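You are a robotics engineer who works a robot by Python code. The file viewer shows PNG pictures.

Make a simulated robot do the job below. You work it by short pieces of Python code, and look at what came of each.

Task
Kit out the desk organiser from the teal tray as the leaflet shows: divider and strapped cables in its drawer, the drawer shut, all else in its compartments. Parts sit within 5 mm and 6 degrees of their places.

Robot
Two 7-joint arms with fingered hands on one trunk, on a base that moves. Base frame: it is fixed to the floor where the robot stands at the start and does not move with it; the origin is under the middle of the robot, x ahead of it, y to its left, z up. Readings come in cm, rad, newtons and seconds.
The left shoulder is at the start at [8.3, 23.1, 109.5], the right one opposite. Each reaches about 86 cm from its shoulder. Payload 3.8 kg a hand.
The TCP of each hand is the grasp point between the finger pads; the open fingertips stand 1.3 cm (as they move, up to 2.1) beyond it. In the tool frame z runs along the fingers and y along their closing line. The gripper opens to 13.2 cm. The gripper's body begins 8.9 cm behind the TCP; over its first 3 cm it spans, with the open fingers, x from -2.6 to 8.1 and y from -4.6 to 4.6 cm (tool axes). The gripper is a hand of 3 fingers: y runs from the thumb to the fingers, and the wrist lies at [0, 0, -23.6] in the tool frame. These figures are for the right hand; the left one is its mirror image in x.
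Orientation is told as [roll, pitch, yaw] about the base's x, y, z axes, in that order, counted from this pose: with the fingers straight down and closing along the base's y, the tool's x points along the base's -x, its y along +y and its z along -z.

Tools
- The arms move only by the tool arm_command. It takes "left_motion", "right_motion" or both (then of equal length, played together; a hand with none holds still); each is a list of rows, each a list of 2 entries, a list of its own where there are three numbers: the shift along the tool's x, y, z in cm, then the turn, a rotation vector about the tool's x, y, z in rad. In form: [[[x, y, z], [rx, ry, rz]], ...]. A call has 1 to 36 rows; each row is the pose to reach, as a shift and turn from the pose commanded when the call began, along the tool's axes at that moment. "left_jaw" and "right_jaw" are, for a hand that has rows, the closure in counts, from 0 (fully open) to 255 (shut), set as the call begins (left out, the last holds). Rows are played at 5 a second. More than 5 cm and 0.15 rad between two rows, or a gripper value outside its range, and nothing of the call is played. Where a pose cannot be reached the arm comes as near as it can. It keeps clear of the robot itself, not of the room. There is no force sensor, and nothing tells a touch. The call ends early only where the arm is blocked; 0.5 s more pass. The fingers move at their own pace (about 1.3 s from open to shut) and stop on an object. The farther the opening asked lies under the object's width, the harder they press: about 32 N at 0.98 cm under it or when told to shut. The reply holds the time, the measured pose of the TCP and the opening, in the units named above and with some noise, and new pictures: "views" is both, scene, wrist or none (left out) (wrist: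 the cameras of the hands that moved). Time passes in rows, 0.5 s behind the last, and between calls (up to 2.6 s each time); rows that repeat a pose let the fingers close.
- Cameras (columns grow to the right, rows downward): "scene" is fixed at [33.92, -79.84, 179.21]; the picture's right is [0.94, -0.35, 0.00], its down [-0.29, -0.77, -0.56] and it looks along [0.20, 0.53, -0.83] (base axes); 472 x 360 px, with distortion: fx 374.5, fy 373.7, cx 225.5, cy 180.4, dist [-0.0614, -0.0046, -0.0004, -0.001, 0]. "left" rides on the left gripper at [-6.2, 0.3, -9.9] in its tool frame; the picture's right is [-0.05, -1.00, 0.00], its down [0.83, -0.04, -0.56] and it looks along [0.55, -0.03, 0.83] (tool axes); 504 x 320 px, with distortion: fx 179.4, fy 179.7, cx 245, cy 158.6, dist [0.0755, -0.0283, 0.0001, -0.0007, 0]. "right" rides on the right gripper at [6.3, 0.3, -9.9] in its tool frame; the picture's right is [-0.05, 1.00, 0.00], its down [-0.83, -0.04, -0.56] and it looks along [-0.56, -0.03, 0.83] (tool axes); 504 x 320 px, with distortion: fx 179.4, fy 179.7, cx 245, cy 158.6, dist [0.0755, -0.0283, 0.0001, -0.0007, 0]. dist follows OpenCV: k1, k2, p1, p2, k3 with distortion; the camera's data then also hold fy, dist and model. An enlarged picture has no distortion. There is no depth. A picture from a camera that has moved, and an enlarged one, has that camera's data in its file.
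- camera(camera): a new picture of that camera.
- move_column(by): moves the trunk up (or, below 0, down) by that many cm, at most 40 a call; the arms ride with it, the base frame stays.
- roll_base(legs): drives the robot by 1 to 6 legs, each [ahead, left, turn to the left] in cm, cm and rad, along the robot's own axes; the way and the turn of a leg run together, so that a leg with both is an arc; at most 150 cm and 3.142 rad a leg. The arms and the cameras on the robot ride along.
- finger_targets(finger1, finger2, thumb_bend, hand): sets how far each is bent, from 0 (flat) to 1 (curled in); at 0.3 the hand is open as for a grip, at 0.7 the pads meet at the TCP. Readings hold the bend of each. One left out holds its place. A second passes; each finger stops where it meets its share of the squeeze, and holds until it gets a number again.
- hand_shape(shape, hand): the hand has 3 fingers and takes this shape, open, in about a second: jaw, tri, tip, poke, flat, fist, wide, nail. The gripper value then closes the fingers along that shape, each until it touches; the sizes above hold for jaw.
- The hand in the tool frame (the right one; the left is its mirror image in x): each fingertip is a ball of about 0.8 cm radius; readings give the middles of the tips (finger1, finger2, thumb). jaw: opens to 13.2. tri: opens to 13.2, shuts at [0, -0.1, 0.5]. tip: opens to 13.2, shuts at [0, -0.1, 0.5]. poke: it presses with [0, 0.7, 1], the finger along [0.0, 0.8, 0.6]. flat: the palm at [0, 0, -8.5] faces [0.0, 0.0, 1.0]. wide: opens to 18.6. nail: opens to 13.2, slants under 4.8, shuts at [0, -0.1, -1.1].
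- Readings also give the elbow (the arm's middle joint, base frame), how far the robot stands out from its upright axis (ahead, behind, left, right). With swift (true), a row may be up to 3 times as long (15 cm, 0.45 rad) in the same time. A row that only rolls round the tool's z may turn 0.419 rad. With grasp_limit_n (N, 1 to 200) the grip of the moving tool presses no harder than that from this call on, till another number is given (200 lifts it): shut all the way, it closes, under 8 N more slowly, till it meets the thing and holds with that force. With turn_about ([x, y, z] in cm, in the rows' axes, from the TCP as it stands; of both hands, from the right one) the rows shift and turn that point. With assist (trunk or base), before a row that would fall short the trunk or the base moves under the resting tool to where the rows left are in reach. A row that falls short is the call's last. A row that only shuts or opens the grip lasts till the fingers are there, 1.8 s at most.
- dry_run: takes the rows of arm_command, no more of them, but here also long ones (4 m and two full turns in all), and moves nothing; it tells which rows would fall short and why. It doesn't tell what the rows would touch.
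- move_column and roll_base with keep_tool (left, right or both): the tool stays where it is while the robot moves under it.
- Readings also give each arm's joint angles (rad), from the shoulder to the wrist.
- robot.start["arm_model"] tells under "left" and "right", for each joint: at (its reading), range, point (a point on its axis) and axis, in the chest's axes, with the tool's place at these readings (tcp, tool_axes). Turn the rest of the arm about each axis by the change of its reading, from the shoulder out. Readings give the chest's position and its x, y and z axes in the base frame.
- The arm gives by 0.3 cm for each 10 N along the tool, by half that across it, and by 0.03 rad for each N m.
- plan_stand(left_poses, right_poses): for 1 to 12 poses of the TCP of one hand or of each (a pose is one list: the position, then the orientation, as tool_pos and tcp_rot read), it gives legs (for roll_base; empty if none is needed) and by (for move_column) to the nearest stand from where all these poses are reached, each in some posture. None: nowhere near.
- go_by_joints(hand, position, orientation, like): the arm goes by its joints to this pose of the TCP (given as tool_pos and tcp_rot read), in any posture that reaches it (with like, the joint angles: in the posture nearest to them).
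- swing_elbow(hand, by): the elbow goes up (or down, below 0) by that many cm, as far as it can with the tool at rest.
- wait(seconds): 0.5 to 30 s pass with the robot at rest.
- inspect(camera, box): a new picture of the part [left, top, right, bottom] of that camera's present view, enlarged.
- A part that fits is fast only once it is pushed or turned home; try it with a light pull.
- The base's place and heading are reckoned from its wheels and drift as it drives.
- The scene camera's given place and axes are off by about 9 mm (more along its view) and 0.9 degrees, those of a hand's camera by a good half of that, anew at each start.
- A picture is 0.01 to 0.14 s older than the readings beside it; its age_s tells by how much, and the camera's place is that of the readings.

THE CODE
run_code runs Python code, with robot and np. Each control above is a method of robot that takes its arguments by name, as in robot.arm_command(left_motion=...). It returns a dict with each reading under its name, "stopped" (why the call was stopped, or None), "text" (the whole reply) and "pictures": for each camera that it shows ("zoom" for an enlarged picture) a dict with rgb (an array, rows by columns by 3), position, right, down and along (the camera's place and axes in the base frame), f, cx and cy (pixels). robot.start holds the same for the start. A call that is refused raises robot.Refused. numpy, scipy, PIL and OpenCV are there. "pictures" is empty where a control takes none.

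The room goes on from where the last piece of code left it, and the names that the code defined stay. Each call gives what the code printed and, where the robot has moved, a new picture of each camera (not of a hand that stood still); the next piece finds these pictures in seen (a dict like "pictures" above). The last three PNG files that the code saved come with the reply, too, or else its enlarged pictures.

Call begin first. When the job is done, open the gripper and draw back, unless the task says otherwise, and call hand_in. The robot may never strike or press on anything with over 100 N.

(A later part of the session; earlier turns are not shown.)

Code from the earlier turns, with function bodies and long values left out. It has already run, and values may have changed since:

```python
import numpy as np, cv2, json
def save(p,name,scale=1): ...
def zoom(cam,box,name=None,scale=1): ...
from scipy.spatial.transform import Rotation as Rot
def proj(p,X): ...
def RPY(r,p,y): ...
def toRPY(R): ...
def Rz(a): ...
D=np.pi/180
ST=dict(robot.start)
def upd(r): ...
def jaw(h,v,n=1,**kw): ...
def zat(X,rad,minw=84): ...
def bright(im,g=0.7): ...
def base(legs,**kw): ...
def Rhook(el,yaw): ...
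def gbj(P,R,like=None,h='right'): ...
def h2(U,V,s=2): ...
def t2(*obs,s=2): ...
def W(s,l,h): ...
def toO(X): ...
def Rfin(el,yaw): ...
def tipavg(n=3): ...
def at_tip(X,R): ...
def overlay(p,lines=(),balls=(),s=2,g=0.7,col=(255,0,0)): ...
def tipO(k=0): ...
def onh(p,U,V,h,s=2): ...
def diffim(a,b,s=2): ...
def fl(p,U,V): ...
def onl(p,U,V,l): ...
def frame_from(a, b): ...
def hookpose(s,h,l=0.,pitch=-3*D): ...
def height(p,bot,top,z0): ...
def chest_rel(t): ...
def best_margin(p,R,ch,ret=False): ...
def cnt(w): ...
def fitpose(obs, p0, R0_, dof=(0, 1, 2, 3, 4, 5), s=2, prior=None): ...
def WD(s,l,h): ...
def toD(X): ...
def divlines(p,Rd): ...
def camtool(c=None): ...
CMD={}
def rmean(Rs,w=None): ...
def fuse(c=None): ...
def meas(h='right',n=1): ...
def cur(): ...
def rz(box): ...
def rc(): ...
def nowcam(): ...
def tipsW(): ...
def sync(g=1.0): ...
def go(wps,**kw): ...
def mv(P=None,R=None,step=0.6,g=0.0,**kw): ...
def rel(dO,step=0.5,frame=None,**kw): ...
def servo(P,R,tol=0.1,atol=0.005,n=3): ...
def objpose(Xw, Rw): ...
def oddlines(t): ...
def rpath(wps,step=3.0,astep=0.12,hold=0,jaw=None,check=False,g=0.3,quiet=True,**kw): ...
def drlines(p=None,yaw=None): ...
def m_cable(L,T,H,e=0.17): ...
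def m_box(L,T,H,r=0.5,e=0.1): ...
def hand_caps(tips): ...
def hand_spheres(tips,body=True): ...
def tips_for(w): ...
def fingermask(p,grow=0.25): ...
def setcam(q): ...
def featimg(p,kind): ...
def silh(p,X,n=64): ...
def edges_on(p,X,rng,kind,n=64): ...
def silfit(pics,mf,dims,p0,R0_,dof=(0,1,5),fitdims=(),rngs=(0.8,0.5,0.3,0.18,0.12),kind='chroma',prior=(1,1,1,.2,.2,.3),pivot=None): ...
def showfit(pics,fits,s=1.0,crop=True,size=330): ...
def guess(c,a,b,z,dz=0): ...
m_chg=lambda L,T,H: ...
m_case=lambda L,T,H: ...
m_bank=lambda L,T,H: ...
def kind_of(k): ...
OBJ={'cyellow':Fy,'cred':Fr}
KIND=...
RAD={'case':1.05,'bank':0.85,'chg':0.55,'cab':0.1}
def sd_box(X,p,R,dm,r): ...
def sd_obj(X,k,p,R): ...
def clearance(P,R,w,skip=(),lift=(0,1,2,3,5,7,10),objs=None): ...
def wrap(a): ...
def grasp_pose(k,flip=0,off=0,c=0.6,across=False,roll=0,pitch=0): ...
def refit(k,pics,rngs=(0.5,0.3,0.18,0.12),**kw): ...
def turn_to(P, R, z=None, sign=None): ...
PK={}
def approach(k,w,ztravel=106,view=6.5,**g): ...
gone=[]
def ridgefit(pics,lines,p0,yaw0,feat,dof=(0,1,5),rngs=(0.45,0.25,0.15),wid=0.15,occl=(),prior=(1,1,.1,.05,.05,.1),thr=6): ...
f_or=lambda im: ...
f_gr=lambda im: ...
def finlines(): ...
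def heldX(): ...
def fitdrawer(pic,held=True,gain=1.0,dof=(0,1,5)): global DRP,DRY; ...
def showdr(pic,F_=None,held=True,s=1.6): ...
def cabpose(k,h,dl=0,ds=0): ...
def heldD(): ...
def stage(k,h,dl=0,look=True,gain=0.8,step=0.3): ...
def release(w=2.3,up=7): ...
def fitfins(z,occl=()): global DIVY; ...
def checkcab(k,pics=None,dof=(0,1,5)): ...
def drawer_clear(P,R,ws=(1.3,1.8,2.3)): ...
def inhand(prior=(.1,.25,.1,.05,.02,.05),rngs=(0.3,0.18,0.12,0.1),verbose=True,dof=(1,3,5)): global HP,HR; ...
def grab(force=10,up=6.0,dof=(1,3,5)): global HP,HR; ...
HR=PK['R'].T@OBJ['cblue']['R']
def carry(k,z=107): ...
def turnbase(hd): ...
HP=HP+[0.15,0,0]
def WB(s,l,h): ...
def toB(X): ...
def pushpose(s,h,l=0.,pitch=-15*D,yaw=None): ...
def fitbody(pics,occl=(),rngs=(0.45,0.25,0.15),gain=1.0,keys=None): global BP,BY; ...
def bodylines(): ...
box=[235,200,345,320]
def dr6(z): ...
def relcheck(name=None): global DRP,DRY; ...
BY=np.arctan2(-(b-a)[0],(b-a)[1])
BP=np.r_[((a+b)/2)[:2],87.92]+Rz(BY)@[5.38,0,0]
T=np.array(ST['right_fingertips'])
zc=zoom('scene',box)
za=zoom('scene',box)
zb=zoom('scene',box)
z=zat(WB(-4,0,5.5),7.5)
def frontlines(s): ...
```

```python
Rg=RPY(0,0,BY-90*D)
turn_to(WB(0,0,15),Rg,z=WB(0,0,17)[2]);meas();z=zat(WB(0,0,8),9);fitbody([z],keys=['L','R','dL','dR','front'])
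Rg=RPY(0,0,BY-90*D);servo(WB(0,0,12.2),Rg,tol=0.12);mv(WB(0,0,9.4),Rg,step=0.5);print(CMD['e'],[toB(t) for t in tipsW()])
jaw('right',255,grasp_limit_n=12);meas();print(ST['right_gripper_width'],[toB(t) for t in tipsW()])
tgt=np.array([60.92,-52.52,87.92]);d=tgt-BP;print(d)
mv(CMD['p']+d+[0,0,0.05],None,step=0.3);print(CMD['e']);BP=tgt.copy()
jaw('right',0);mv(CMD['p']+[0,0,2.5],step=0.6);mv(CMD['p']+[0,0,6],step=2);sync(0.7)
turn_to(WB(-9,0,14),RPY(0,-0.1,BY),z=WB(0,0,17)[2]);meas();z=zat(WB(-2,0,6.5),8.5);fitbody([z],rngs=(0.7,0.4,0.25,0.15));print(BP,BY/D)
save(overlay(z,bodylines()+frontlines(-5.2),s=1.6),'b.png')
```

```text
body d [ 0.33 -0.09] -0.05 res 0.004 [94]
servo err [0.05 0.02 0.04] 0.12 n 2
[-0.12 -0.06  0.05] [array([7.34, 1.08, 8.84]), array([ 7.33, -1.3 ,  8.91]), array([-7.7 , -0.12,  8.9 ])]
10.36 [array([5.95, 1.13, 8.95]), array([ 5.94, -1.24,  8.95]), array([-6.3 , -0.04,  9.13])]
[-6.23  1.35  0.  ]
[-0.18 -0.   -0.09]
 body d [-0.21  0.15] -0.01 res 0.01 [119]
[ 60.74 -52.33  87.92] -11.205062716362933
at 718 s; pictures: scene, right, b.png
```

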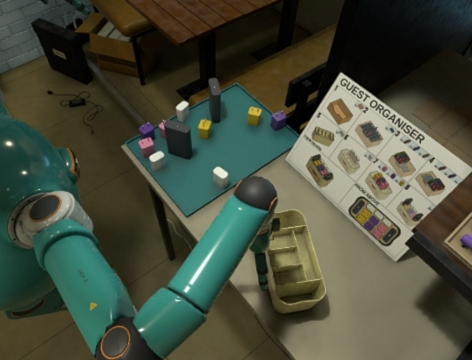

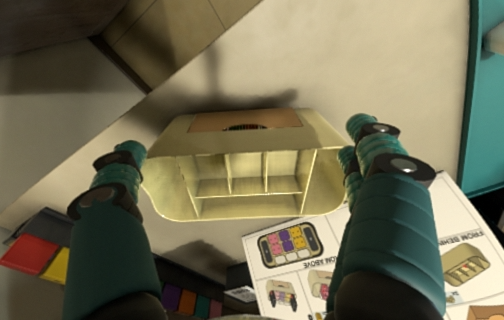

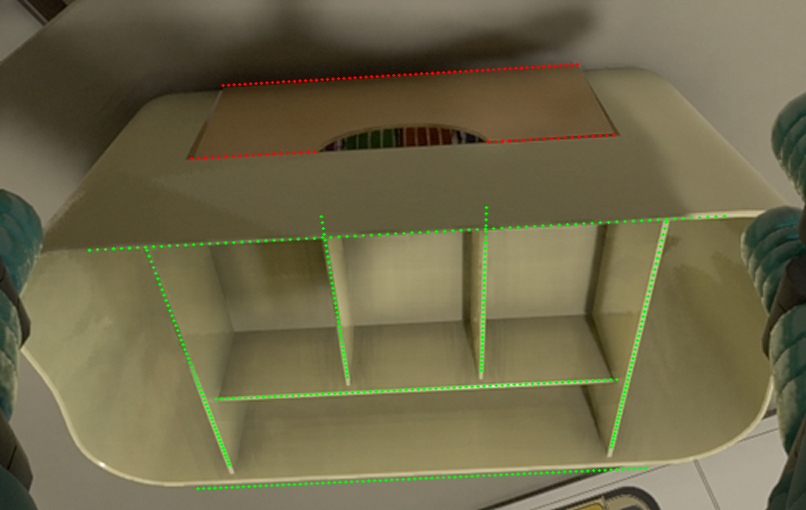

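```python
go([(WB(-12,8,20),RPY(0,0,BY))]);base([[7,0,0]]);meas();sync()
EV=[]
for P,R in [(WB(-5,0,17),RPY(0,-0.05,BY)),(WB(3,0,18),RPY(0,0.15,BY)),(WB(3,8,18),RPY(0,0,BY-90*D))]:
    turn_to(P,R,z=max(P[2],CMD['p'][2]));meas();EV.append(zat(WB(0,0,8),8.5))
fitbody(EV,keys=['L','R','dL','dR','front'])
for k,L in dict(front=((-5.5,-8,10.05),(-5.5,8,10.05)),rear=((5.45,-8,10.05),(5.45,8,10.05)),mid=((2.12,-6.5,8.9),(2.12,6.5,8.9))).items():
    F_=ridgefit(EV,[L],BP,BY,f_gr,dof=(0,2),thr=5,prior=(1,1,1,1,1,1),rngs=(0.25,0.2,0.15));print(k,np.array(L[0])[[0,2]]+F_['x'],round(F_['res'],3),F_['n'])
save(np.hstack([overlay(z,bodylines(),s=1) for z in EV[1:]]),'a.png')
```

```text
[] None [6.76, -15.04, 0.357]
 body d [ 0.08 -0.04] 0.01 res 0.032 [110, 147, 115]
front [-5.54 10.01] 0.014 [52, 45, 53]
rear [ 5.2  10.23] 0.029 [34, 41, 43]
mid [2.05 8.95] 0.017 [34, 43, 34]
at 728 s; pictures: scene, right, left, a.png
```

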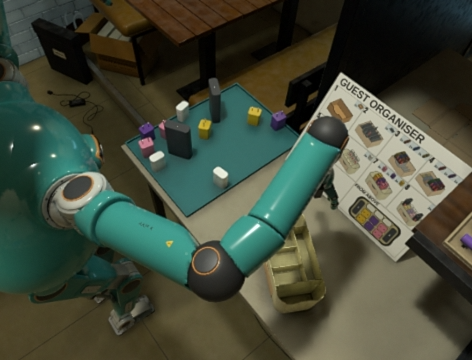

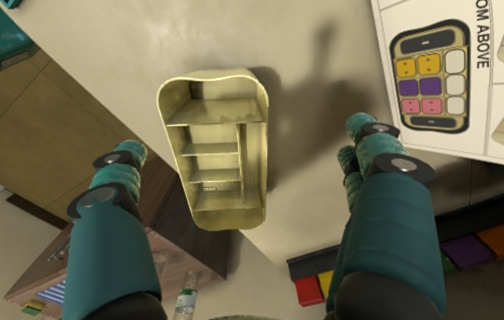

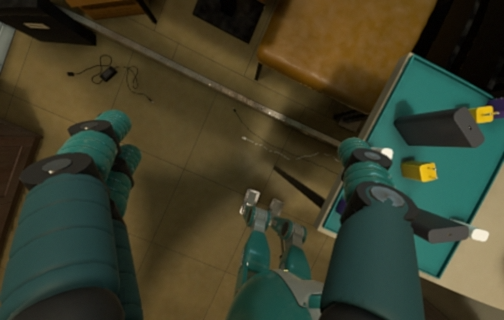

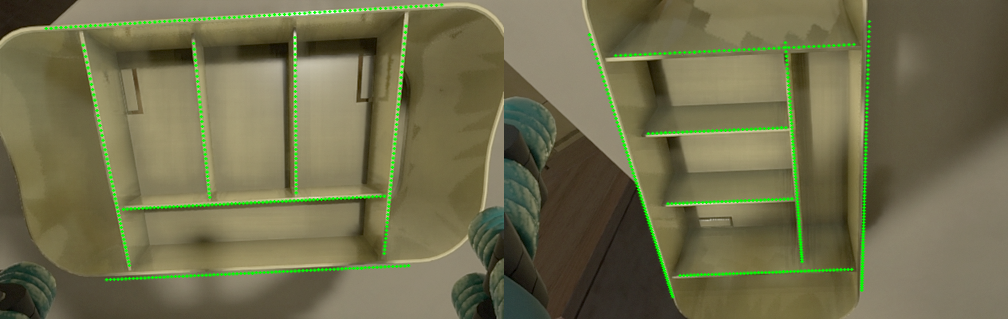

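```python
BP=WB(-0.12,0,0)
BL=dict(front=((-5.42,-8,10.05),(-5.42,8,10.05)),rear=((5.42,-8,10.08),(5.42,8,10.08)),mid=((2.17,-6.5,8.93),(2.17,6.5,8.93)),L=((-5,6.85,9.58),(5,6.85,9.58)),R=((-5,-6.85,9.58),(5,-6.85,9.58)),dL=((-4.6,2.28,8.5),(1.8,2.28,8.5)),dR=((-4.6,-2.28,8.5),(1.8,-2.28,8.5)))
def bodylines(): return [([WB(*x) for x in l],(0,255,0)) for l in BL.values()]
fitbody(EV)
for z in EV:
    F_=ridgefit([z],list(BL.values()),BP,BY,f_gr,thr=6,rngs=(0.3,0.2,0.15));print(F_['x'][:2],round(F_['x'][2]/D,2),round(F_['res'],3))
KIND['chgx']=(m_chg,(3.2,3.77,5.05),'chroma');RAD['chgx']=0.55;OVR={}
def kind_of(k): return OVR.get(k) or ('case' if k.startswith('case') else 'bank' if k.startswith('bank') else 'cab' if k.startswith('c') else 'chg')
def sd_obj(X,k,p,R):
    kk=kind_of(k);dm=KIND[kk][1];d=sd_box(X,p,R,dm,RAD[kk])
    if kk.startswith('chg'):
        for sx in (-.95,.95): d=np.minimum(d,sd_box(X,p+R@np.array([sx,0,dm[2]] if kk=='chg' else [0,sx,dm[2]]),R,(0.4,0.4,1.7),0.2))
    return d
for k in ('yellow1','yellow2','pink1','pink2'):
    OVR[k]='chgx';OBJ[k]['R']=OBJ[k]['R']@Rz(np.pi/2);OBJ[k]['yaw']=wrap(OBJ[k]['yaw']+np.pi/2)
g2=list(gone)
for k in ['caseB','caseA','caseC','yellow1','yellow2','pink1','pink2','purple1','purple2','bank1','bank2']:
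    w=KIND[kind_of(k)][1][1]+1.1
    print(k,[(round(wrap(OBJ[k]['yaw']+np.pi*f)/D),clearance(*grasp_pose(k,f,0),w,skip=g2+[k])) for f in (0,1)]);g2.append(k)
```

```text
body d [-0. -0.] -0.16 res 0.019 [170, 232, 178]
[0.01 0.04] 0.03 0.012
[-0.02  0.  ] 0.07 0.01
[ 0.03 -0.11] 0.12 0.013
caseB [(-61, (5.57, 'bank1')), (119, (10.63, 'bank1'))]
caseA [(28, (0.97, 'pink1')), (-152, (1.37, 'pink1'))]
caseC [(35, (3.74, 'bank2')), (-145, (3.23, 'bank2'))]
yellow1 [(147, (-0.73, 'bank2')), (-33, (-0.95, 'bank2'))]
yellow2 [(49, (1.11, 'purple2')), (-131, (0.77, 'purple2'))]
pink1 [(99, (0.41, 'bank1')), (-81, (-0.18, 'bank1'))]
pink2 [(33, (0.6, 'bank1')), (-147, (-0.32, 'bank1'))]
purple1 [(22, (1.79, 'bank1')), (-158, (1.68, 'bank1'))]
purple2 [(17, (12.6, 'bank2')), (-163, (14.21, 'bank2'))]
bank1 [(-41, (10.6, 'bank2')), (139, (10.67, 'bank2'))]
bank2 [(-99, (99, None)), (81, (99, None))]
at 728 s; pictures: none, as the robot has not moved
```

```python
FLOOR=5.68
TGT={'caseB':(3.72,-4.44,FLOOR),'caseA':(3.72,0,FLOOR),'caseC':(3.72,4.44,FLOOR),'bank1':(0,8.69,0.17),'bank2':(0,-8.69,0.17)}
INB={}
def bpose(k,h,hy,ds=0,dl=0):
    # hy: wanted hand yaw relative to the body (rad); the object's x runs along the hand's x
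    Rw=Rz(BY+hy)
    if (RPY(0,0,BY+hy)@HR)[:,0]@Rw[:,0]<0: Rw=Rw@Rz(np.pi)
    s,l,_=TGT[k];return objpose(WB(s+ds,l+dl,h),Rw)
def body_clear(P,R,ws):
    B=[('rim',(s,0,0),(0.17,19,10.1)) for s in (-5.42,5.42)]+[('end',(0,l,0),(9,0.17,10.1)) for l in (-11.4,11.4)]+[('wall',(0,l,0),(10.7,0.17,9.6)) for l in (-6.85,6.85)]+[('div',(-1.6,l,0),(7.5,0.17,8.55)) for l in (-2.28,2.28)]+[('mid',(2.17,0,0),(0.17,13.6,8.95))]
    best=(99,None)
    for w in ws:
        Sx=hand_spheres(tips_for(w));X=P+Sx[:,:3]@R.T
        ds=[(n,sd_box(X,WB(*c),Rz(BY),dm,0.01)) for n,c,dm in B]+[(k,sd_obj(X,k,WB(*v['p']),Rz(BY+v['yaw']))) for k,v in INB.items()]
        for n,d in ds:
            d=(d-Sx[:,3]).min()
            if d<best[0]:best=(round(float(d),2),n)
    return best
def placedX(): 
    out=[]
    for k,v in INB.items():
        mf,dm,_=KIND[kind_of(k)];dm=list(dm)
        if kind_of(k).startswith('chg'): dm[2]+=0.8
        out.append(WB(*v['p'])+mf(*dm)@Rz(BY+v['yaw']).T)
    return out
def heldB(k,hy):
    P,R=cur();p=P+R@HP;r=Rz(-BY-hy)@R@HR
    if r[0,0]<0: r=r@Rz(np.pi)
    return toB(p)-np.array(TGT[k])*[1,1,0],Rz(hy)@Rot.from_matrix(r).as_rotvec()/D
def showB(z,held=True,s=1.5,extra=()):
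    im=cv2.resize(bright(z['rgb']),None,fx=s,fy=s,interpolation=cv2.INTER_CUBIC)
    for a,b in BL.values():
        for u,v in (proj(z,np.linspace(WB(*a),WB(*b),int(np.linalg.norm(np.array(a)-b)/0.5)+2))+.5)*s-.5:
            if abs(u)<4000 and abs(v)<4000: cv2.circle(im,(int(u*8),int(v*8)),8,(0,255,0),-1,cv2.LINE_AA,3)
    for X in ([heldX()] if held else [])+list(extra): cv2.polylines(im,[(((silh(z,X)[5]+.5)*s-.5)*8).astype(np.int32)],True,(255,0,0),1,cv2.LINE_AA,3)
    return im
def bstage(k,h,hy,ds=0,dl=0,gain=0.4,step=0.3,bg=0.6,dof=(1,3,5)):
    mv(*bpose(k,h,hy,ds,dl),step=step);meas()
    im=inhand(rngs=(0.25,0.15,0.1),verbose=False,dof=dof);x=PK['F']['x'];s,l,_=TGT[k];z=zat(WB(s*0.5,l*0.6,9),8.0);PK['zd']=z
    F_=ridgefit([z],list(BL.values()),BP,BY,f_gr,thr=6,occl=[heldX()]+placedX(),rngs=(0.3,0.2,0.15),prior=(.15,.15,.1,1,1,.01))
    globals()['BP']=BP+bg*(F_['p']-BP);globals()['BY']=BY+bg*0.5*wrap(F_['yaw']-BY)
    p,r=heldB(k,hy);print(f' h={h}: held',p,'rot',r.round(1),'| body d',F_['x'][:2],round(F_['x'][2]/D,2),F_['n'],'| inhand',round(x[1],2),round(x[3]/D,1),round(x[5]/D,1),PK['F']['n'],'w',ST['right_gripper_width'])
    sync(gain);return p-[ds,dl,h]
def bcarry(k,hy,z=109,force=10,hs=None):
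    T_=KIND[kind_of(k)][1][1];im=grab(force=force);f=TGT[k][2]
    print([(round(f+d,2),body_clear(*bpose(k,f+d,hy),(T_-0.3,T_+0.6))) for d in (hs or (0,0.2,0.4,0.6))])
    mv(np.r_[CMD['p'][:2],z],step=2,g=0.3)
    P,R=bpose(k,13.5,hy);turn_to(P,R,z=max(z,P[2]));meas();return im
def bcheck(k,hy,up=7.5,w=None):
    T_=KIND[kind_of(k)][1][1];release(w or T_+0.6,up);jaw('right',cnt(8));meas();mf,dm,kd=KIND[kind_of(k)];s,l,f=TGT[k]
    z=zat(WB(s*0.5,l*0.6,9),7.5);X0_=WB(s,l,f)+mf(*dm)@Rz(BY+hy).T
    F_=ridgefit([z],list(BL.values()),BP,BY,f_gr,thr=6,occl=[X0_]+placedX(),rngs=(0.3,0.2,0.15),prior=(.15,.15,.1,1,1,.01));print(' body d',F_['x'][:2],round(F_['x'][2]/D,2),F_['n'])
    globals()['BP']=BP+0.6*(F_['p']-BP);INB[k]=dict(p=(s,l,f),yaw=hy);PK['zc']=z
    top=X0_[X0_[:,2]>X0_[:,2].max()-0.15];return showB(z,held=False,extra=[top])
k='caseB';hy=-90*D
im=approach(k,3.7,ztravel=108,flip=0,off=0,c=0.7);im2=bcarry(k,hy);save(np.hstack([im,im2]),'b.png')
bstage(k,11.5,hy,step=1);bstage(k,10.6,hy);save(showB(PK['zd']),'a.png')
```

```text
refit caseB d [-0.05 -0.01  0.  ] dyaw -0.1 res 0.009 [54] 
 refit caseB d [-0.02  0.02  0.  ] dyaw -0.1 res 0.009 [53, 64] 
 clearance (5.48, 'bank1')
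servo err [ 0.03 -0.08  0.12] 0.39 n 1
 at grasp err [-0.06  0.   -0.1 ]
 tips in object [[-1.27, 2.53, 4.97], [1.18, 2.51, 4.91], [-0.03, -2.74, 5.02]]
 width 2.18 [[1.2, 1.87, 0.5], [-1.18, 1.95, 0.46], [0.02, -1.91, 0.46]]
 inhand change [0.   0.05 0.  ] [-0.83  0.   -0.18] res 0.029 [40] w 2.18
[(5.68, (-0.17, 'rim')), (5.88, (0.03, 'rim')), (6.08, (0.23, 'rim')), (6.28, (0.43, 'rim'))]
 h=11.5: held [ 0.06  0.05 11.3 ] rot [ 0.2 -0.6 -0. ] | body d [ 0.04 -0.05] 0.11 [132] | inhand -0.02 0.5 0.0 [41] w 2.13
 h=10.6: held [-0.04 -0.09 10.6 ] rot [-0.1  0.  -0. ] | body d [ 0.01 -0.04] 0.06 [131] | inhand -0.0 -0.1 0.1 [41] w 2.13
at 751 s; pictures: scene, right, b.png, a.png
```

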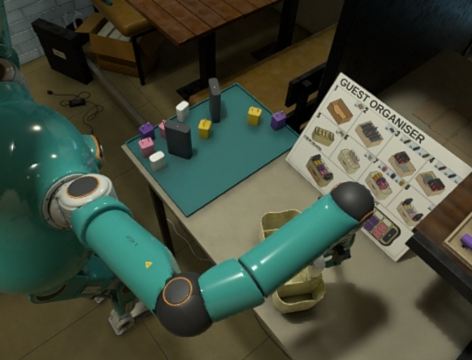

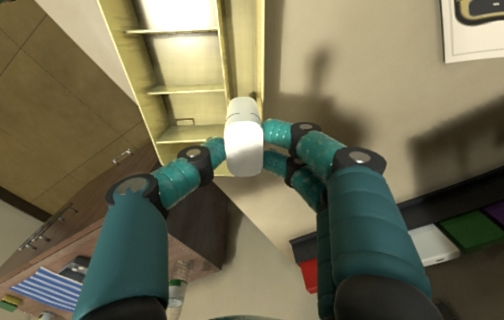

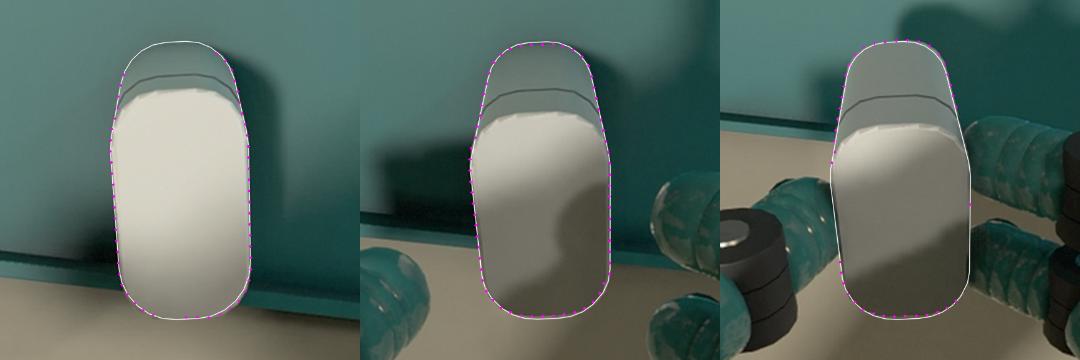

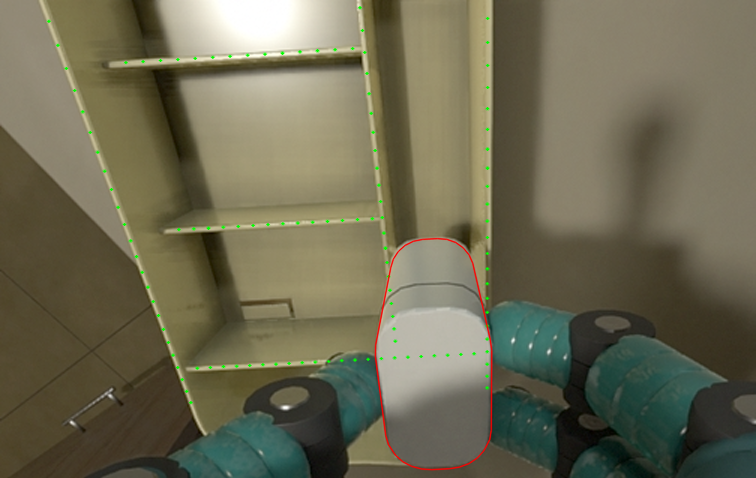

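```python
bstage(k,9.8,hy,dl=0.2,ds=-0.03);bstage(k,9.2,hy,dl=0.15,ds=0.05,step=0.2);bstage(k,8.2,hy,dl=0.05,ds=0.03,step=0.25);bstage(k,6.8,hy);e=bstage(k,6.0,hy,gain=0,step=0.25)
save(showB(PK['zd'],s=1.3),'a.png')
if np.abs(e).max()<0.25: save(bcheck(k,hy),'b.png')
```

```text
h=9.8: held [0.07 0.29 9.77] rot [-0.1  0.1  0.1] | body d [ 0.12 -0.03] 0.18 [122] | inhand 0.0 -0.0 0.1 [41] w 2.13
 h=9.2: held [0.08 0.09 9.35] rot [-0.2  0.1  0.3] | body d [-0.01  0.05] 0.03 [123] | inhand -0.0 -0.0 0.2 [41] w 2.13
 h=8.2: held [-0.08  0.17  8.22] rot [ 0.4 -0.9 -0.5] | body d [-0.02  0.08] 0.25 [121] | inhand -0.04 0.9 -0.2 [39] w 2.14
 h=6.8: held [0.05 0.04 6.87] rot [-0.  -0.8  0.4] | body d [-0.02  0.01] 0.05 [118] | inhand -0.0 0.5 0.3 [39] w 2.14
 h=6.0: held [ 0.06 -0.01  6.06] rot [ 0.  -0.2 -0.4] | body d [ 0.04 -0.06] -0.11 [113] | inhand 0.0 -0.1 -0.7 [37] w 2.16
 body d [-0.01  0.01] -0.04 [137]
at 766 s; pictures: scene, right, a.png, b.png
```

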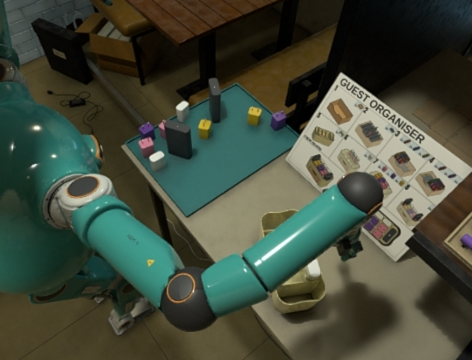

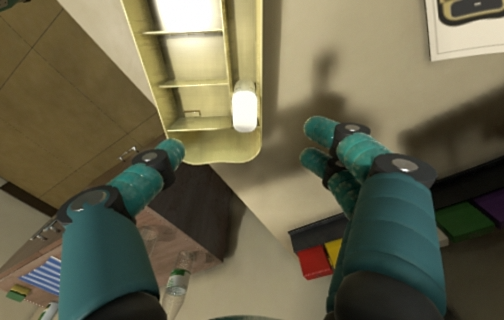

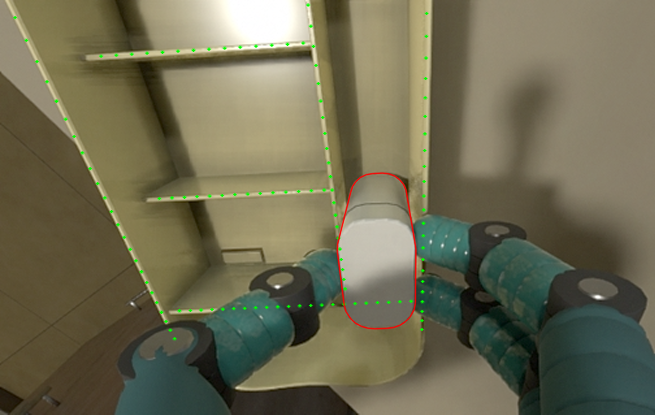

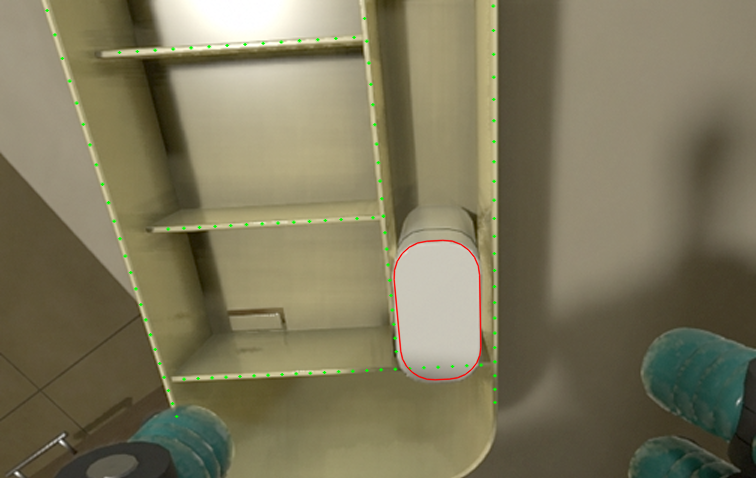

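```python
k='caseA';go([(WB(1,0,21),None)])
im=approach(k,3.6,ztravel=108,flip=0,off=0,c=0.7);im2=bcarry(k,hy);save(np.hstack([im,im2])[::2,::2],'b.png')
bstage(k,12.0,hy,dl=0.4,step=1);bstage(k,10.6,hy,dl=0.4);bstage(k,9.4,hy,dl=0.25,ds=0.05,step=0.25);bstage(k,8.2,hy,dl=0.12,ds=0.03,step=0.25);bstage(k,6.8,hy,dl=0.03);e=bstage(k,6.0,hy,gain=0,step=0.25)
save(showB(PK['zd'],s=1.2),'a.png')
if np.abs(e).max()<0.22: save(bcheck(k,hy),'c.png')
```

```text
refit caseA d [ 0.09 -0.09  0.  ] dyaw -10.2 res 0.012 [64] 
 refit caseA d [-0.   -0.02  0.  ] dyaw 0.4 res 0.018 [64, 64] 
 clearance (1.07, 'pink1')
servo err [-0.1   0.01 -0.  ] 0.19 n 1
 at grasp err [0.12 0.02 0.02]
 tips in object [[-1.09, 2.53, 5.08], [1.3, 2.55, 5.05], [0.13, -2.73, 5.14]]
 width 2.23 [[1.19, 1.86, 0.45], [-1.24, 1.92, 0.52], [-0.02, -1.95, 0.48]]
 inhand change [0.   0.01 0.  ] [-0.47  0.    0.76] res 0.037 [40] w 2.23
[(5.68, (-0.14, 'rim')), (5.88, (0.06, 'rim')), (6.08, (0.26, 'rim')), (6.28, (0.46, 'rim'))]
 h=12.0: held [-0.02  0.18 11.8 ] rot [ 0.1  0.  -0.2] | body d [-0.09 -0.04] 0.02 [104] | inhand 0.03 -0.1 -0.0 [41] w 2.21
 h=10.6: held [ 0.09  0.33 10.6 ] rot [ 0.1 -0.1  0.9] | body d [-0.02 -0.1 ] -0.14 [106] | inhand -0.01 0.1 1.1 [38] w 2.18
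 h=9.4: held [0.04 0.19 9.35] rot [0.  0.1 0.2] | body d [0.03 0.03] 0.05 [103] | inhand -0.01 -0.1 -0.2 [38] w 2.18
 h=8.2: held [0.14 0.15 8.11] rot [ 0.  -0.3  0.5] | body d [-0.    0.07] 0.24 [96] | inhand 0.0 0.4 0.3 [36] w 2.18
 h=6.8: held [-0.09  0.1   6.81] rot [ 0.2  0.2 -0.1] | body d [ 0.03 -0.02] 0.18 [95] | inhand -0.01 -0.0 0.1 [38] w 2.18
 h=6.0: held [-0.05  0.05  5.98] rot [ 0.2 -0.2  0.4] | body d [0.04 0.06] 0.13 [92] | inhand 0.01 0.3 0.5 [39] w 2.18
 body d [-0.08  0.09] -0.15 [124]
at 805 s; pictures: scene, right, b.png, a.png, c.png
```

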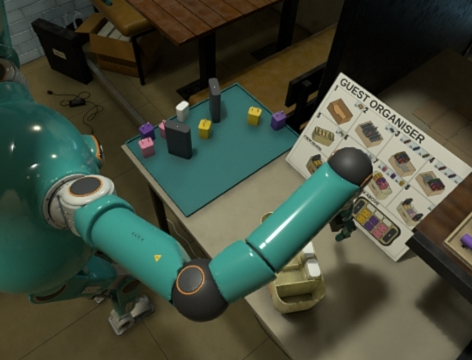

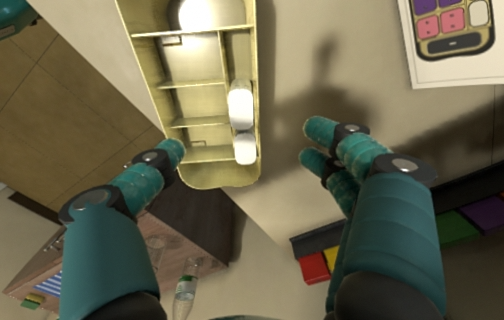

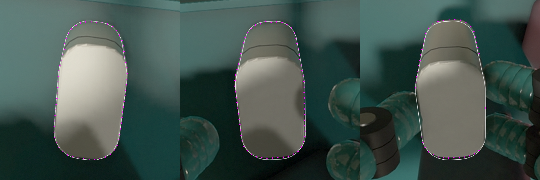

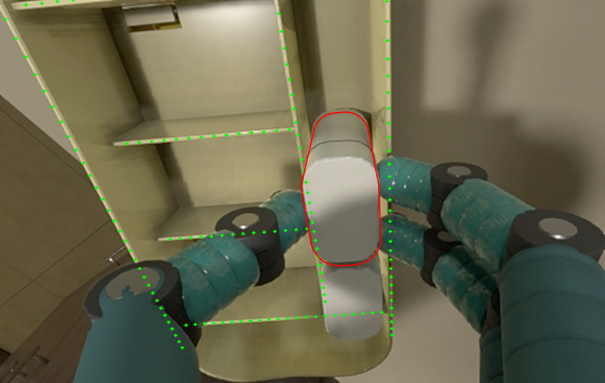

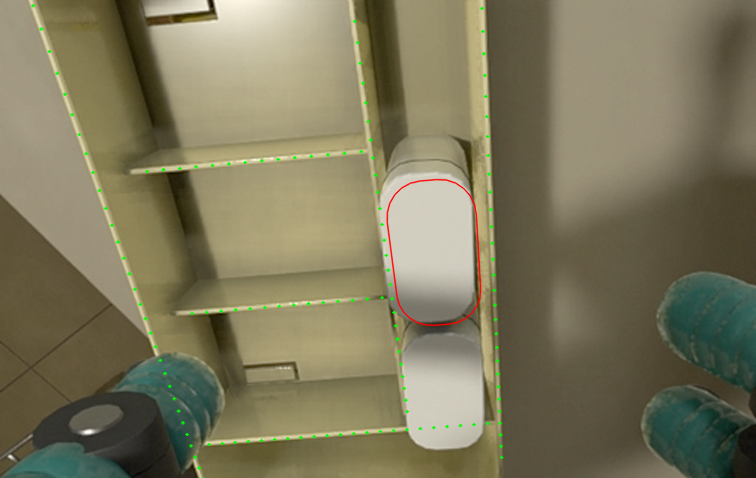

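```python
INB['caseA']['p']=(3.6,0.15,FLOOR);TGT['caseC']=(3.72,4.5,FLOOR)
k='caseC';go([(WB(1,0,21),None)])
im=approach(k,3.6,ztravel=109,flip=0,off=0,c=0.7);im2=bcarry(k,hy,z=109);save(np.hstack([im,im2])[::2,::2],'b.png')
bstage(k,12.0,hy,dl=0.35,step=1);bstage(k,10.8,hy,dl=0.3);bstage(k,9.9,hy,dl=-0.05,step=0.25)
save(showB(PK['zd'],s=1.5),'a.png')
```

```text
refit caseC d [ 0.05 -0.05  0.  ] dyaw -0.1 res 0.014 [64] 
 refit caseC d [-0.01  0.04  0.  ] dyaw -1.5 res 0.027 [64, 64] 
 clearance (3.81, 'bank2')
servo err [ 0.02 -0.01 -0.03] 0.19 n 0
 at grasp err [ 0.16 -0.23  0.02]
servo err [-0.02 -0.14  0.04] 0.15 n 1
 tips in object [[-1.08, 2.84, 4.94], [1.34, 2.74, 5.03], [0.16, -2.64, 5.15]]
 width 2.15 [[1.24, 1.83, 0.49], [-1.2, 1.88, 0.59], [0.01, -1.82, 0.35]]
 inhand change [0.   0.09 0.  ] [-1.6   0.    1.31] res 0.015 [40] w 2.15
[(5.68, (-0.13, 'rim')), (5.88, (0.07, 'rim')), (6.08, (0.27, 'rim')), (6.28, (0.47, 'rim'))]
 h=12.0: held [ 0.05  0.45 12.04] rot [-0.1 -1.   0.3] | body d [ 0.   -0.14] -0.21 [78] | inhand -0.05 0.9 0.2 [39] w 2.05
 h=10.8: held [ 0.02  0.29 10.9 ] rot [0.1 0.1 0.5] | body d [-0.07 -0.07] -0.04 [87] | inhand 0.01 -0.1 0.2 [39] w 2.05
 h=9.9: held [-0.16 -0.18  9.79] rot [0.  0.  0.1] | body d [0.08 0.03] -0.28 [97] | inhand 0.0 0.0 0.1 [39] w 2.05
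at 835 s; pictures: scene, right, b.png, a.png
```

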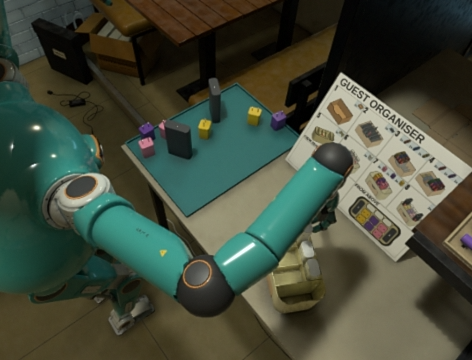

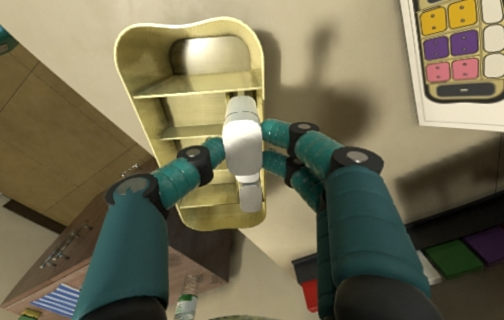

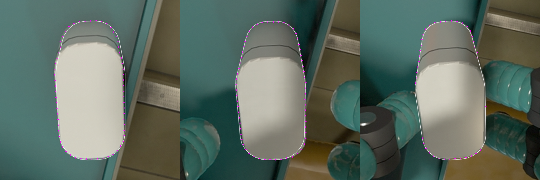

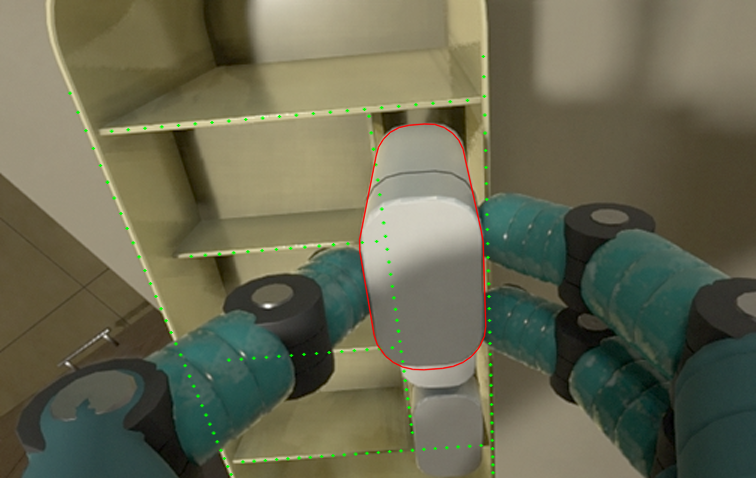

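```python
k='caseC'; hy=-90*D
e=bstage(k,9.2,hy,dl=-0.03,ds=0.05,step=0.2)
print(e)
e=bstage(k,8.2,hy,ds=0.03,step=0.25)
print(e)
```

```text
h=9.2: held [0.   0.1  9.16] rot [0.  0.  0.1] | body d [0.04 0.05] -0.08 [87] | inhand 0.0 0.0 -0.0 [39] w 2.05
[-0.05  0.13 -0.04]
 h=8.2: held [-0.09 -0.03  8.17] rot [ 0.  -0.   0.1] | body d [-0.05 -0.1 ] -0.08 [85] | inhand -0.0 0.1 0.0 [39] w 2.05
[-0.12 -0.03 -0.03]
at 838 s; pictures: scene, right, 1778_zoom.png, 1783_zoom.png, 1784_zoom.png
```

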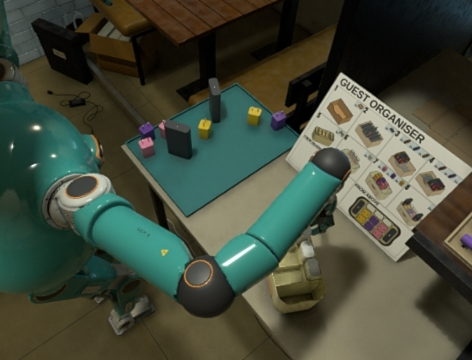

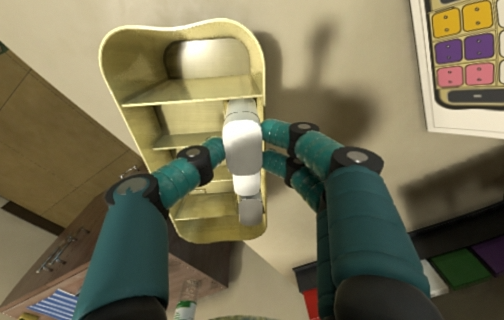

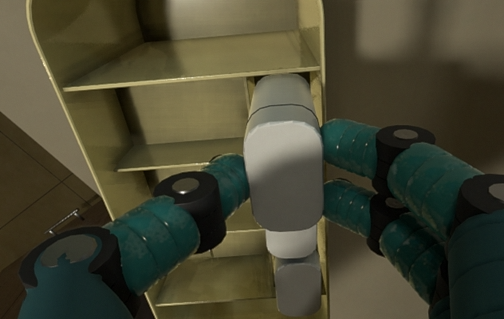

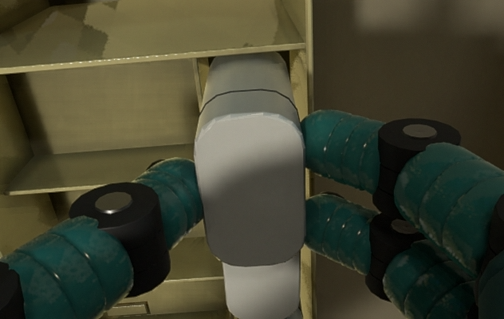

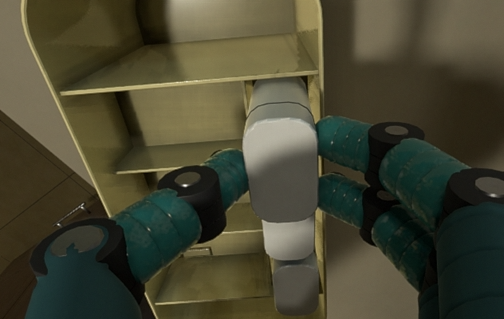

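```python
e=bstage(k,6.8,hy,ds=0.05); print(e)
e=bstage(k,6.0,hy,gain=0,step=0.25); print(e)
save(bcheck(k,hy),'c.png')
```

```text
h=6.8: held [-0.   -0.04  6.79] rot [-0.  -0.1 -0.7] | body d [-0.02 -0.01] -0.07 [82] | inhand -0.0 0.0 -0.3 [30] w 2.05
[-0.05 -0.04 -0.01]
 h=6.0: held [ 0.04 -0.05  5.93] rot [-0.  -0.4 -0.1] | body d [0.17 0.03] 0.57 [84] | inhand 0.0 0.3 0.2 [26] w 2.08
[ 0.04 -0.05 -0.07]
 body d [-0.08  0.01] -0.16 [107]
at 847 s; pictures: scene, right, c.png
```

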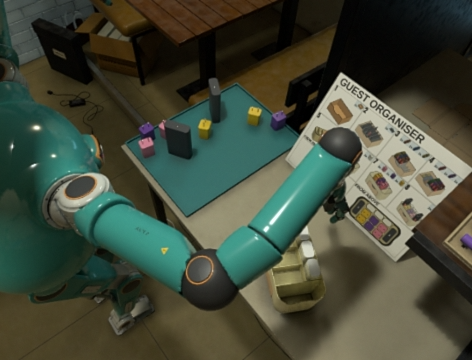

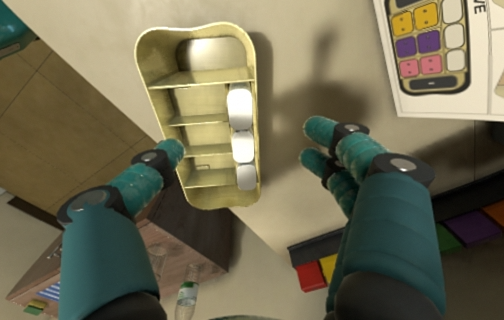

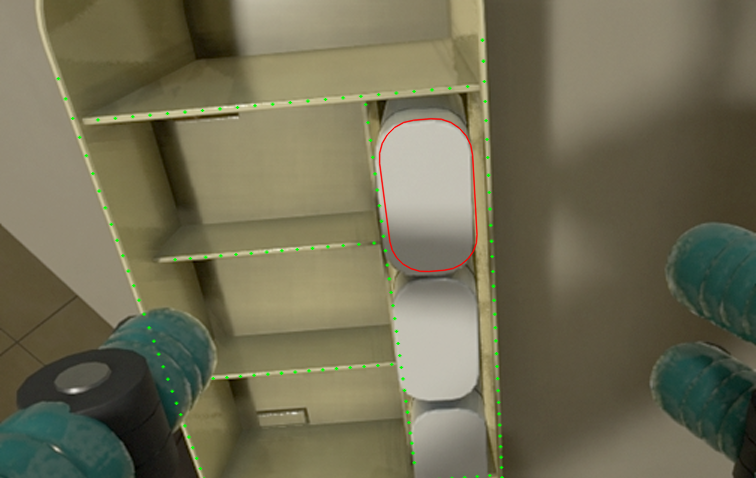

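```python
import inspect
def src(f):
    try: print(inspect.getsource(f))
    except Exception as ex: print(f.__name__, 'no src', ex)
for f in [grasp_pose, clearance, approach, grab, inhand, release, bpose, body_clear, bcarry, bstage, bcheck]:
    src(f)
print(TGT); print(KIND); print(OVR); print(FLOOR); print(gone, INB)
for k_,v in OBJ.items(): print(k_, v)
```

```text
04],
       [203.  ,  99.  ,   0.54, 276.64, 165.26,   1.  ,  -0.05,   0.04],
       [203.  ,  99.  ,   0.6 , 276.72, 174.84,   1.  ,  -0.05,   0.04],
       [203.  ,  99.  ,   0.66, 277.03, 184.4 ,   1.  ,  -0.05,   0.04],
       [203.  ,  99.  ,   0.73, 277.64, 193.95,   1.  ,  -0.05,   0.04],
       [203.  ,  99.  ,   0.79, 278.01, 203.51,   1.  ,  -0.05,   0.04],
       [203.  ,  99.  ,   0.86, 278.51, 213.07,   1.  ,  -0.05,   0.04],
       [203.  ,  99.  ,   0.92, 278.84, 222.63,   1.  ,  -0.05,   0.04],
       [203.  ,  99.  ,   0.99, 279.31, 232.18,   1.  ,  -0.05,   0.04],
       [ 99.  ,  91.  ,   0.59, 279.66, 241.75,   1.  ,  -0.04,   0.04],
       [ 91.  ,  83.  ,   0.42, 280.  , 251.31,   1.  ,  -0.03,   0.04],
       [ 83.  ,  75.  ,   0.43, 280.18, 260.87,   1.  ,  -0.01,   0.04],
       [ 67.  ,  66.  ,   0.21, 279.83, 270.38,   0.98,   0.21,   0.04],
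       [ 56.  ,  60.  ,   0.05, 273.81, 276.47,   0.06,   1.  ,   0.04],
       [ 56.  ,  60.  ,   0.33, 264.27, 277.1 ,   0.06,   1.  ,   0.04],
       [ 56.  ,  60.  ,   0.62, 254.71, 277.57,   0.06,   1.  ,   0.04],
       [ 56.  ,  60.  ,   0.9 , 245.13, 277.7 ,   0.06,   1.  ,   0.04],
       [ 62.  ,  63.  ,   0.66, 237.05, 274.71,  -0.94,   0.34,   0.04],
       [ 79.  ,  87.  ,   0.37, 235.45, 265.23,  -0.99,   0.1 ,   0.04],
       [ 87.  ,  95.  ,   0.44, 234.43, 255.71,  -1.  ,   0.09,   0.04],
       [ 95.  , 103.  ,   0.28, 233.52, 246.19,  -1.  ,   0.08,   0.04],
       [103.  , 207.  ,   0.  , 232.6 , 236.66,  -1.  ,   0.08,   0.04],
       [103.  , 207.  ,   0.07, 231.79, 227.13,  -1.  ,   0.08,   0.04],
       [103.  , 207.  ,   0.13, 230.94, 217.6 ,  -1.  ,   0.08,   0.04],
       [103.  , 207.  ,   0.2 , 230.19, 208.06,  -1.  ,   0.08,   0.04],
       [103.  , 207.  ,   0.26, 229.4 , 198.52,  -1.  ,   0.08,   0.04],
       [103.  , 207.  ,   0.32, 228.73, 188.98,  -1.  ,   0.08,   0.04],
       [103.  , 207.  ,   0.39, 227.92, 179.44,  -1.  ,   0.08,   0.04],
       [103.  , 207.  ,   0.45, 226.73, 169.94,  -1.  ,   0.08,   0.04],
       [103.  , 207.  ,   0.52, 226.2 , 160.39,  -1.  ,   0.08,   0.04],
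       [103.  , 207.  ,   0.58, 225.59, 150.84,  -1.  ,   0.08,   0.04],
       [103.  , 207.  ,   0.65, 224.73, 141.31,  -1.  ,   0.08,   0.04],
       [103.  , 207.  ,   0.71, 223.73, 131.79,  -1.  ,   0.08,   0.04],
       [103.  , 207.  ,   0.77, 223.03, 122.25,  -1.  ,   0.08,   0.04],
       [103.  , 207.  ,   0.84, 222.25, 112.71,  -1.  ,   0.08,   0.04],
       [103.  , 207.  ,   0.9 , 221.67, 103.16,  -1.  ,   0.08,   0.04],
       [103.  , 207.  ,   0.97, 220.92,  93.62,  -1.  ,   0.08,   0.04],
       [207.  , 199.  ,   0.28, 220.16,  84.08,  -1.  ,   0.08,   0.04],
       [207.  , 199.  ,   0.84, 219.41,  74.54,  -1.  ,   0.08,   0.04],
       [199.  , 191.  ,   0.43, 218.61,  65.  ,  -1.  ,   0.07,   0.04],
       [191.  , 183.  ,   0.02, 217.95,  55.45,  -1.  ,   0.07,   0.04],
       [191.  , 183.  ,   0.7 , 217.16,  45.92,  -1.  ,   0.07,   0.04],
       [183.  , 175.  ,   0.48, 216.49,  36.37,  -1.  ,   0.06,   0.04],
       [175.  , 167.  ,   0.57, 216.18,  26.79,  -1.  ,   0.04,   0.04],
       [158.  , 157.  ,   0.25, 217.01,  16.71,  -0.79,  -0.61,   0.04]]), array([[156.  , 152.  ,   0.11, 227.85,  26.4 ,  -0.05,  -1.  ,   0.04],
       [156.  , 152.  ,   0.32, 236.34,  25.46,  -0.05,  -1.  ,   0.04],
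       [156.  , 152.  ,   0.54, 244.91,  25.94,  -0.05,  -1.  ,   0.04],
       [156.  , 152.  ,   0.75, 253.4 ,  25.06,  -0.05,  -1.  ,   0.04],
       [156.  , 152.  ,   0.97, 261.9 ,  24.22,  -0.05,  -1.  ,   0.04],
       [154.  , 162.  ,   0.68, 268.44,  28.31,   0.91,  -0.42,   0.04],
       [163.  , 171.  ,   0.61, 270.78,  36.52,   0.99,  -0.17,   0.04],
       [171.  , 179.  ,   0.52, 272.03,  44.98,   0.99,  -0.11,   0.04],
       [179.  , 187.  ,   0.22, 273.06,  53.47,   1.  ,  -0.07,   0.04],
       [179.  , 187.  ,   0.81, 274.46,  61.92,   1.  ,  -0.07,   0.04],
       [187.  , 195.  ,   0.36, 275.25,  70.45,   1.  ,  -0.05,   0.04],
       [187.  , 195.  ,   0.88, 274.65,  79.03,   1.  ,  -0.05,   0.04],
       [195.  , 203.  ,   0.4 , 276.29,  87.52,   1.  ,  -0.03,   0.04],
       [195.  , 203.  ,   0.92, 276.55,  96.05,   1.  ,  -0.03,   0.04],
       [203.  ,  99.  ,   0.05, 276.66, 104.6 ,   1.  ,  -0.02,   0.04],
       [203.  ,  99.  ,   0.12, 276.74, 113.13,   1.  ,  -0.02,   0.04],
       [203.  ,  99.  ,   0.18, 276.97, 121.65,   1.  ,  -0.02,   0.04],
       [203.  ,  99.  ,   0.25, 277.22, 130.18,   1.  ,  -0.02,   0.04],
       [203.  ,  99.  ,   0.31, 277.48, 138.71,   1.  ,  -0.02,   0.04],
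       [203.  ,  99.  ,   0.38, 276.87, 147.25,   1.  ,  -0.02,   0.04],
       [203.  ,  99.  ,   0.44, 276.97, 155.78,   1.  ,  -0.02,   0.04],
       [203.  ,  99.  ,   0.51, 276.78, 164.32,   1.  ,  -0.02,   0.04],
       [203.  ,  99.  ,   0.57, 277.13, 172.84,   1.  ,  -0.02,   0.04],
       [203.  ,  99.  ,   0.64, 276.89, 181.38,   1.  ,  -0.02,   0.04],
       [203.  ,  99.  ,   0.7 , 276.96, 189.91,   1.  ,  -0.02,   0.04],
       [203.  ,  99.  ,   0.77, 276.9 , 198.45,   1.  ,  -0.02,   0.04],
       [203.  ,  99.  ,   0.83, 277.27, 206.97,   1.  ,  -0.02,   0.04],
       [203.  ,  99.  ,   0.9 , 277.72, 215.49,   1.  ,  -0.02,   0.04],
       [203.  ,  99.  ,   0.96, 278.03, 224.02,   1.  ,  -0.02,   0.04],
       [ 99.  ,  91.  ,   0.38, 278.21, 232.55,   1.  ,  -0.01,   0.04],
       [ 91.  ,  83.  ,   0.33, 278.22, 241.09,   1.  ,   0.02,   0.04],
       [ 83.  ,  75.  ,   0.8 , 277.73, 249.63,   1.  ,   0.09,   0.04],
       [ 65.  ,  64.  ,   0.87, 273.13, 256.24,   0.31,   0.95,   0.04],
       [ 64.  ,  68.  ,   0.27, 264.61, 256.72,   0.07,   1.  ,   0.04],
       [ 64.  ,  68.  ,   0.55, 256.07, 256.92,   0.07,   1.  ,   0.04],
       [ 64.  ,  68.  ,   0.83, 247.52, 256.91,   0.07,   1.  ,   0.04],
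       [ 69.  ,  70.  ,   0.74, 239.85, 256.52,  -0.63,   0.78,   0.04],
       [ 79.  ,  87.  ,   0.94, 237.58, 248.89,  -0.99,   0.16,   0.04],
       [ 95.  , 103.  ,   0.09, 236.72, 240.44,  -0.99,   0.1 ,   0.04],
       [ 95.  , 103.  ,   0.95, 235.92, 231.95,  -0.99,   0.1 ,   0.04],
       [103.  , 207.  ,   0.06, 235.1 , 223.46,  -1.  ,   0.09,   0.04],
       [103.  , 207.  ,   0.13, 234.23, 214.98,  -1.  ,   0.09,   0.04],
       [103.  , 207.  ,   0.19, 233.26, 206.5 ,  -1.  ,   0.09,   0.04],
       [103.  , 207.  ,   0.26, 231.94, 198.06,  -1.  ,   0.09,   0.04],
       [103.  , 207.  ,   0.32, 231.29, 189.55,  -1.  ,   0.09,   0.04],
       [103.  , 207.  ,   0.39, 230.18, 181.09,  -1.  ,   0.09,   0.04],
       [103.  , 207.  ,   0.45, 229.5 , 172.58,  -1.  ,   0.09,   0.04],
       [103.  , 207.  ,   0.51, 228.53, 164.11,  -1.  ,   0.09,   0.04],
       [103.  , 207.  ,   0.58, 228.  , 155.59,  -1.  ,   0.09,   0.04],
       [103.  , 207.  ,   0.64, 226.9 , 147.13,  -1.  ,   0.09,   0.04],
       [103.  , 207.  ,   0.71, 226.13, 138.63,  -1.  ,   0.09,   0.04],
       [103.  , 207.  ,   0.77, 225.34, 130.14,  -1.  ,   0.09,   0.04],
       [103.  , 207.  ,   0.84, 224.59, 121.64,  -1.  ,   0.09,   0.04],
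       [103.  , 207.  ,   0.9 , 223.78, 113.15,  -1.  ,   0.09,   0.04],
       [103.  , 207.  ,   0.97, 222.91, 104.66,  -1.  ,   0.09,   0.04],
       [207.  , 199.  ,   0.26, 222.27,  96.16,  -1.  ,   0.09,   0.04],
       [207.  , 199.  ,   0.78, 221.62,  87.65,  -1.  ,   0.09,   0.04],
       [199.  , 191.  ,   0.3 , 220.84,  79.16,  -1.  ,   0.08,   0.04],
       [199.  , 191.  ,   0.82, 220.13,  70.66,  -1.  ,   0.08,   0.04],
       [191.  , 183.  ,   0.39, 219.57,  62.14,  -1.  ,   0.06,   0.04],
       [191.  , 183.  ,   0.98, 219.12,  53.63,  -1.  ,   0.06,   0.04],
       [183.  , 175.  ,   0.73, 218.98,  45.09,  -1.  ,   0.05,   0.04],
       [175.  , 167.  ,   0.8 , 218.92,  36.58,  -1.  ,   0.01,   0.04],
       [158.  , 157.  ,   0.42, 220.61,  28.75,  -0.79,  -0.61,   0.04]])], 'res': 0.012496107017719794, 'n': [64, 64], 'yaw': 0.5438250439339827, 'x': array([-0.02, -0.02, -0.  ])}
at 847 s; pictures: none, as the robot has not moved
```

```python
TGT.update(pink1=(0.20,-4.58,5.68),pink2=(-3.31,-4.58,5.68),yellow2=(0.20,4.58,5.68),yellow1=(-3.31,4.58,5.68),purple1=(0.20,0,5.68),purple2=(-3.31,0,5.68))
print(cur()[0], toRPY(cur()[1]))
for k_ in ['pink1','pink2','yellow1','yellow2','purple1','purple2']:
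    print(k_, OBJ[k_]['p'].round(2), [ (fl,round(toRPY(grasp_pose(k_,flip=fl)[1])[2]/D), clearance(*grasp_pose(k_,flip=fl),KIND[kind_of(k_)][1][1]+1.1,skip=gone+[k_])) for fl in (0,1)])
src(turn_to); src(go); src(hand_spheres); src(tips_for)
```

```text
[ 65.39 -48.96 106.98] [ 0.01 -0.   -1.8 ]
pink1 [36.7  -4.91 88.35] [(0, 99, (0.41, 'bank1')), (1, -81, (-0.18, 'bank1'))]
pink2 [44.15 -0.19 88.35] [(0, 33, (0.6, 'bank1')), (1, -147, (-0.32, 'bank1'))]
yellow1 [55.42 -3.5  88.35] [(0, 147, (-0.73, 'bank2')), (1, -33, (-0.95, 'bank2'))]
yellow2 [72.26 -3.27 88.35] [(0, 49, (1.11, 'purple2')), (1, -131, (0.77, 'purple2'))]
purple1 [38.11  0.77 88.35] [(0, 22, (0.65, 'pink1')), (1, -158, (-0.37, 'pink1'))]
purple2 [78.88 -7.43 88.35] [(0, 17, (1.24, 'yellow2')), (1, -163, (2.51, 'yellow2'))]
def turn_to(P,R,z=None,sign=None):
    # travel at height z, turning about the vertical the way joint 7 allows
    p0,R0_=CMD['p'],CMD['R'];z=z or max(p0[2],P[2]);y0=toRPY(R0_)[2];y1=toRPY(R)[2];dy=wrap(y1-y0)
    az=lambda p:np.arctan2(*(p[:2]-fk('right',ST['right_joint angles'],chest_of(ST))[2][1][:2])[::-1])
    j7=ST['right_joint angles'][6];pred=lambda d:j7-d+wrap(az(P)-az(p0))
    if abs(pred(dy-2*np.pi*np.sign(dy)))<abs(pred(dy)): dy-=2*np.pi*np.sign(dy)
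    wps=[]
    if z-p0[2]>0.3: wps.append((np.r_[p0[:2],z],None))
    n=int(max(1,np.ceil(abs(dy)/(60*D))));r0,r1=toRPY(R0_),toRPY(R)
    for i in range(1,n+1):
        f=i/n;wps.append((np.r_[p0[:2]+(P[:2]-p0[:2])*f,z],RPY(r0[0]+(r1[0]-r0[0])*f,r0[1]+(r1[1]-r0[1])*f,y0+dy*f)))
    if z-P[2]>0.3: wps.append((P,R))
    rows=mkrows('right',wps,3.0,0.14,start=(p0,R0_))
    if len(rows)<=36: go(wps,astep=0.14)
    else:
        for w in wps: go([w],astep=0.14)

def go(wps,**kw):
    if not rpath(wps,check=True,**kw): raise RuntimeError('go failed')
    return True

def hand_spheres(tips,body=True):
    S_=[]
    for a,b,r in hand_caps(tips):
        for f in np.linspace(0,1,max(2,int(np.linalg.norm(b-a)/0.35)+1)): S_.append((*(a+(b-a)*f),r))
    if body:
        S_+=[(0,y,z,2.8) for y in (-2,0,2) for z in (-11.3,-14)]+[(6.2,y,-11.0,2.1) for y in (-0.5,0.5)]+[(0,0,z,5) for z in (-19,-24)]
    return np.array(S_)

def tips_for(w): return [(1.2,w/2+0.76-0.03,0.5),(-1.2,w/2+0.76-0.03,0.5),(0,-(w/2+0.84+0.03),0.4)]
at 847 s; pictures: none, as the robot has not moved
```

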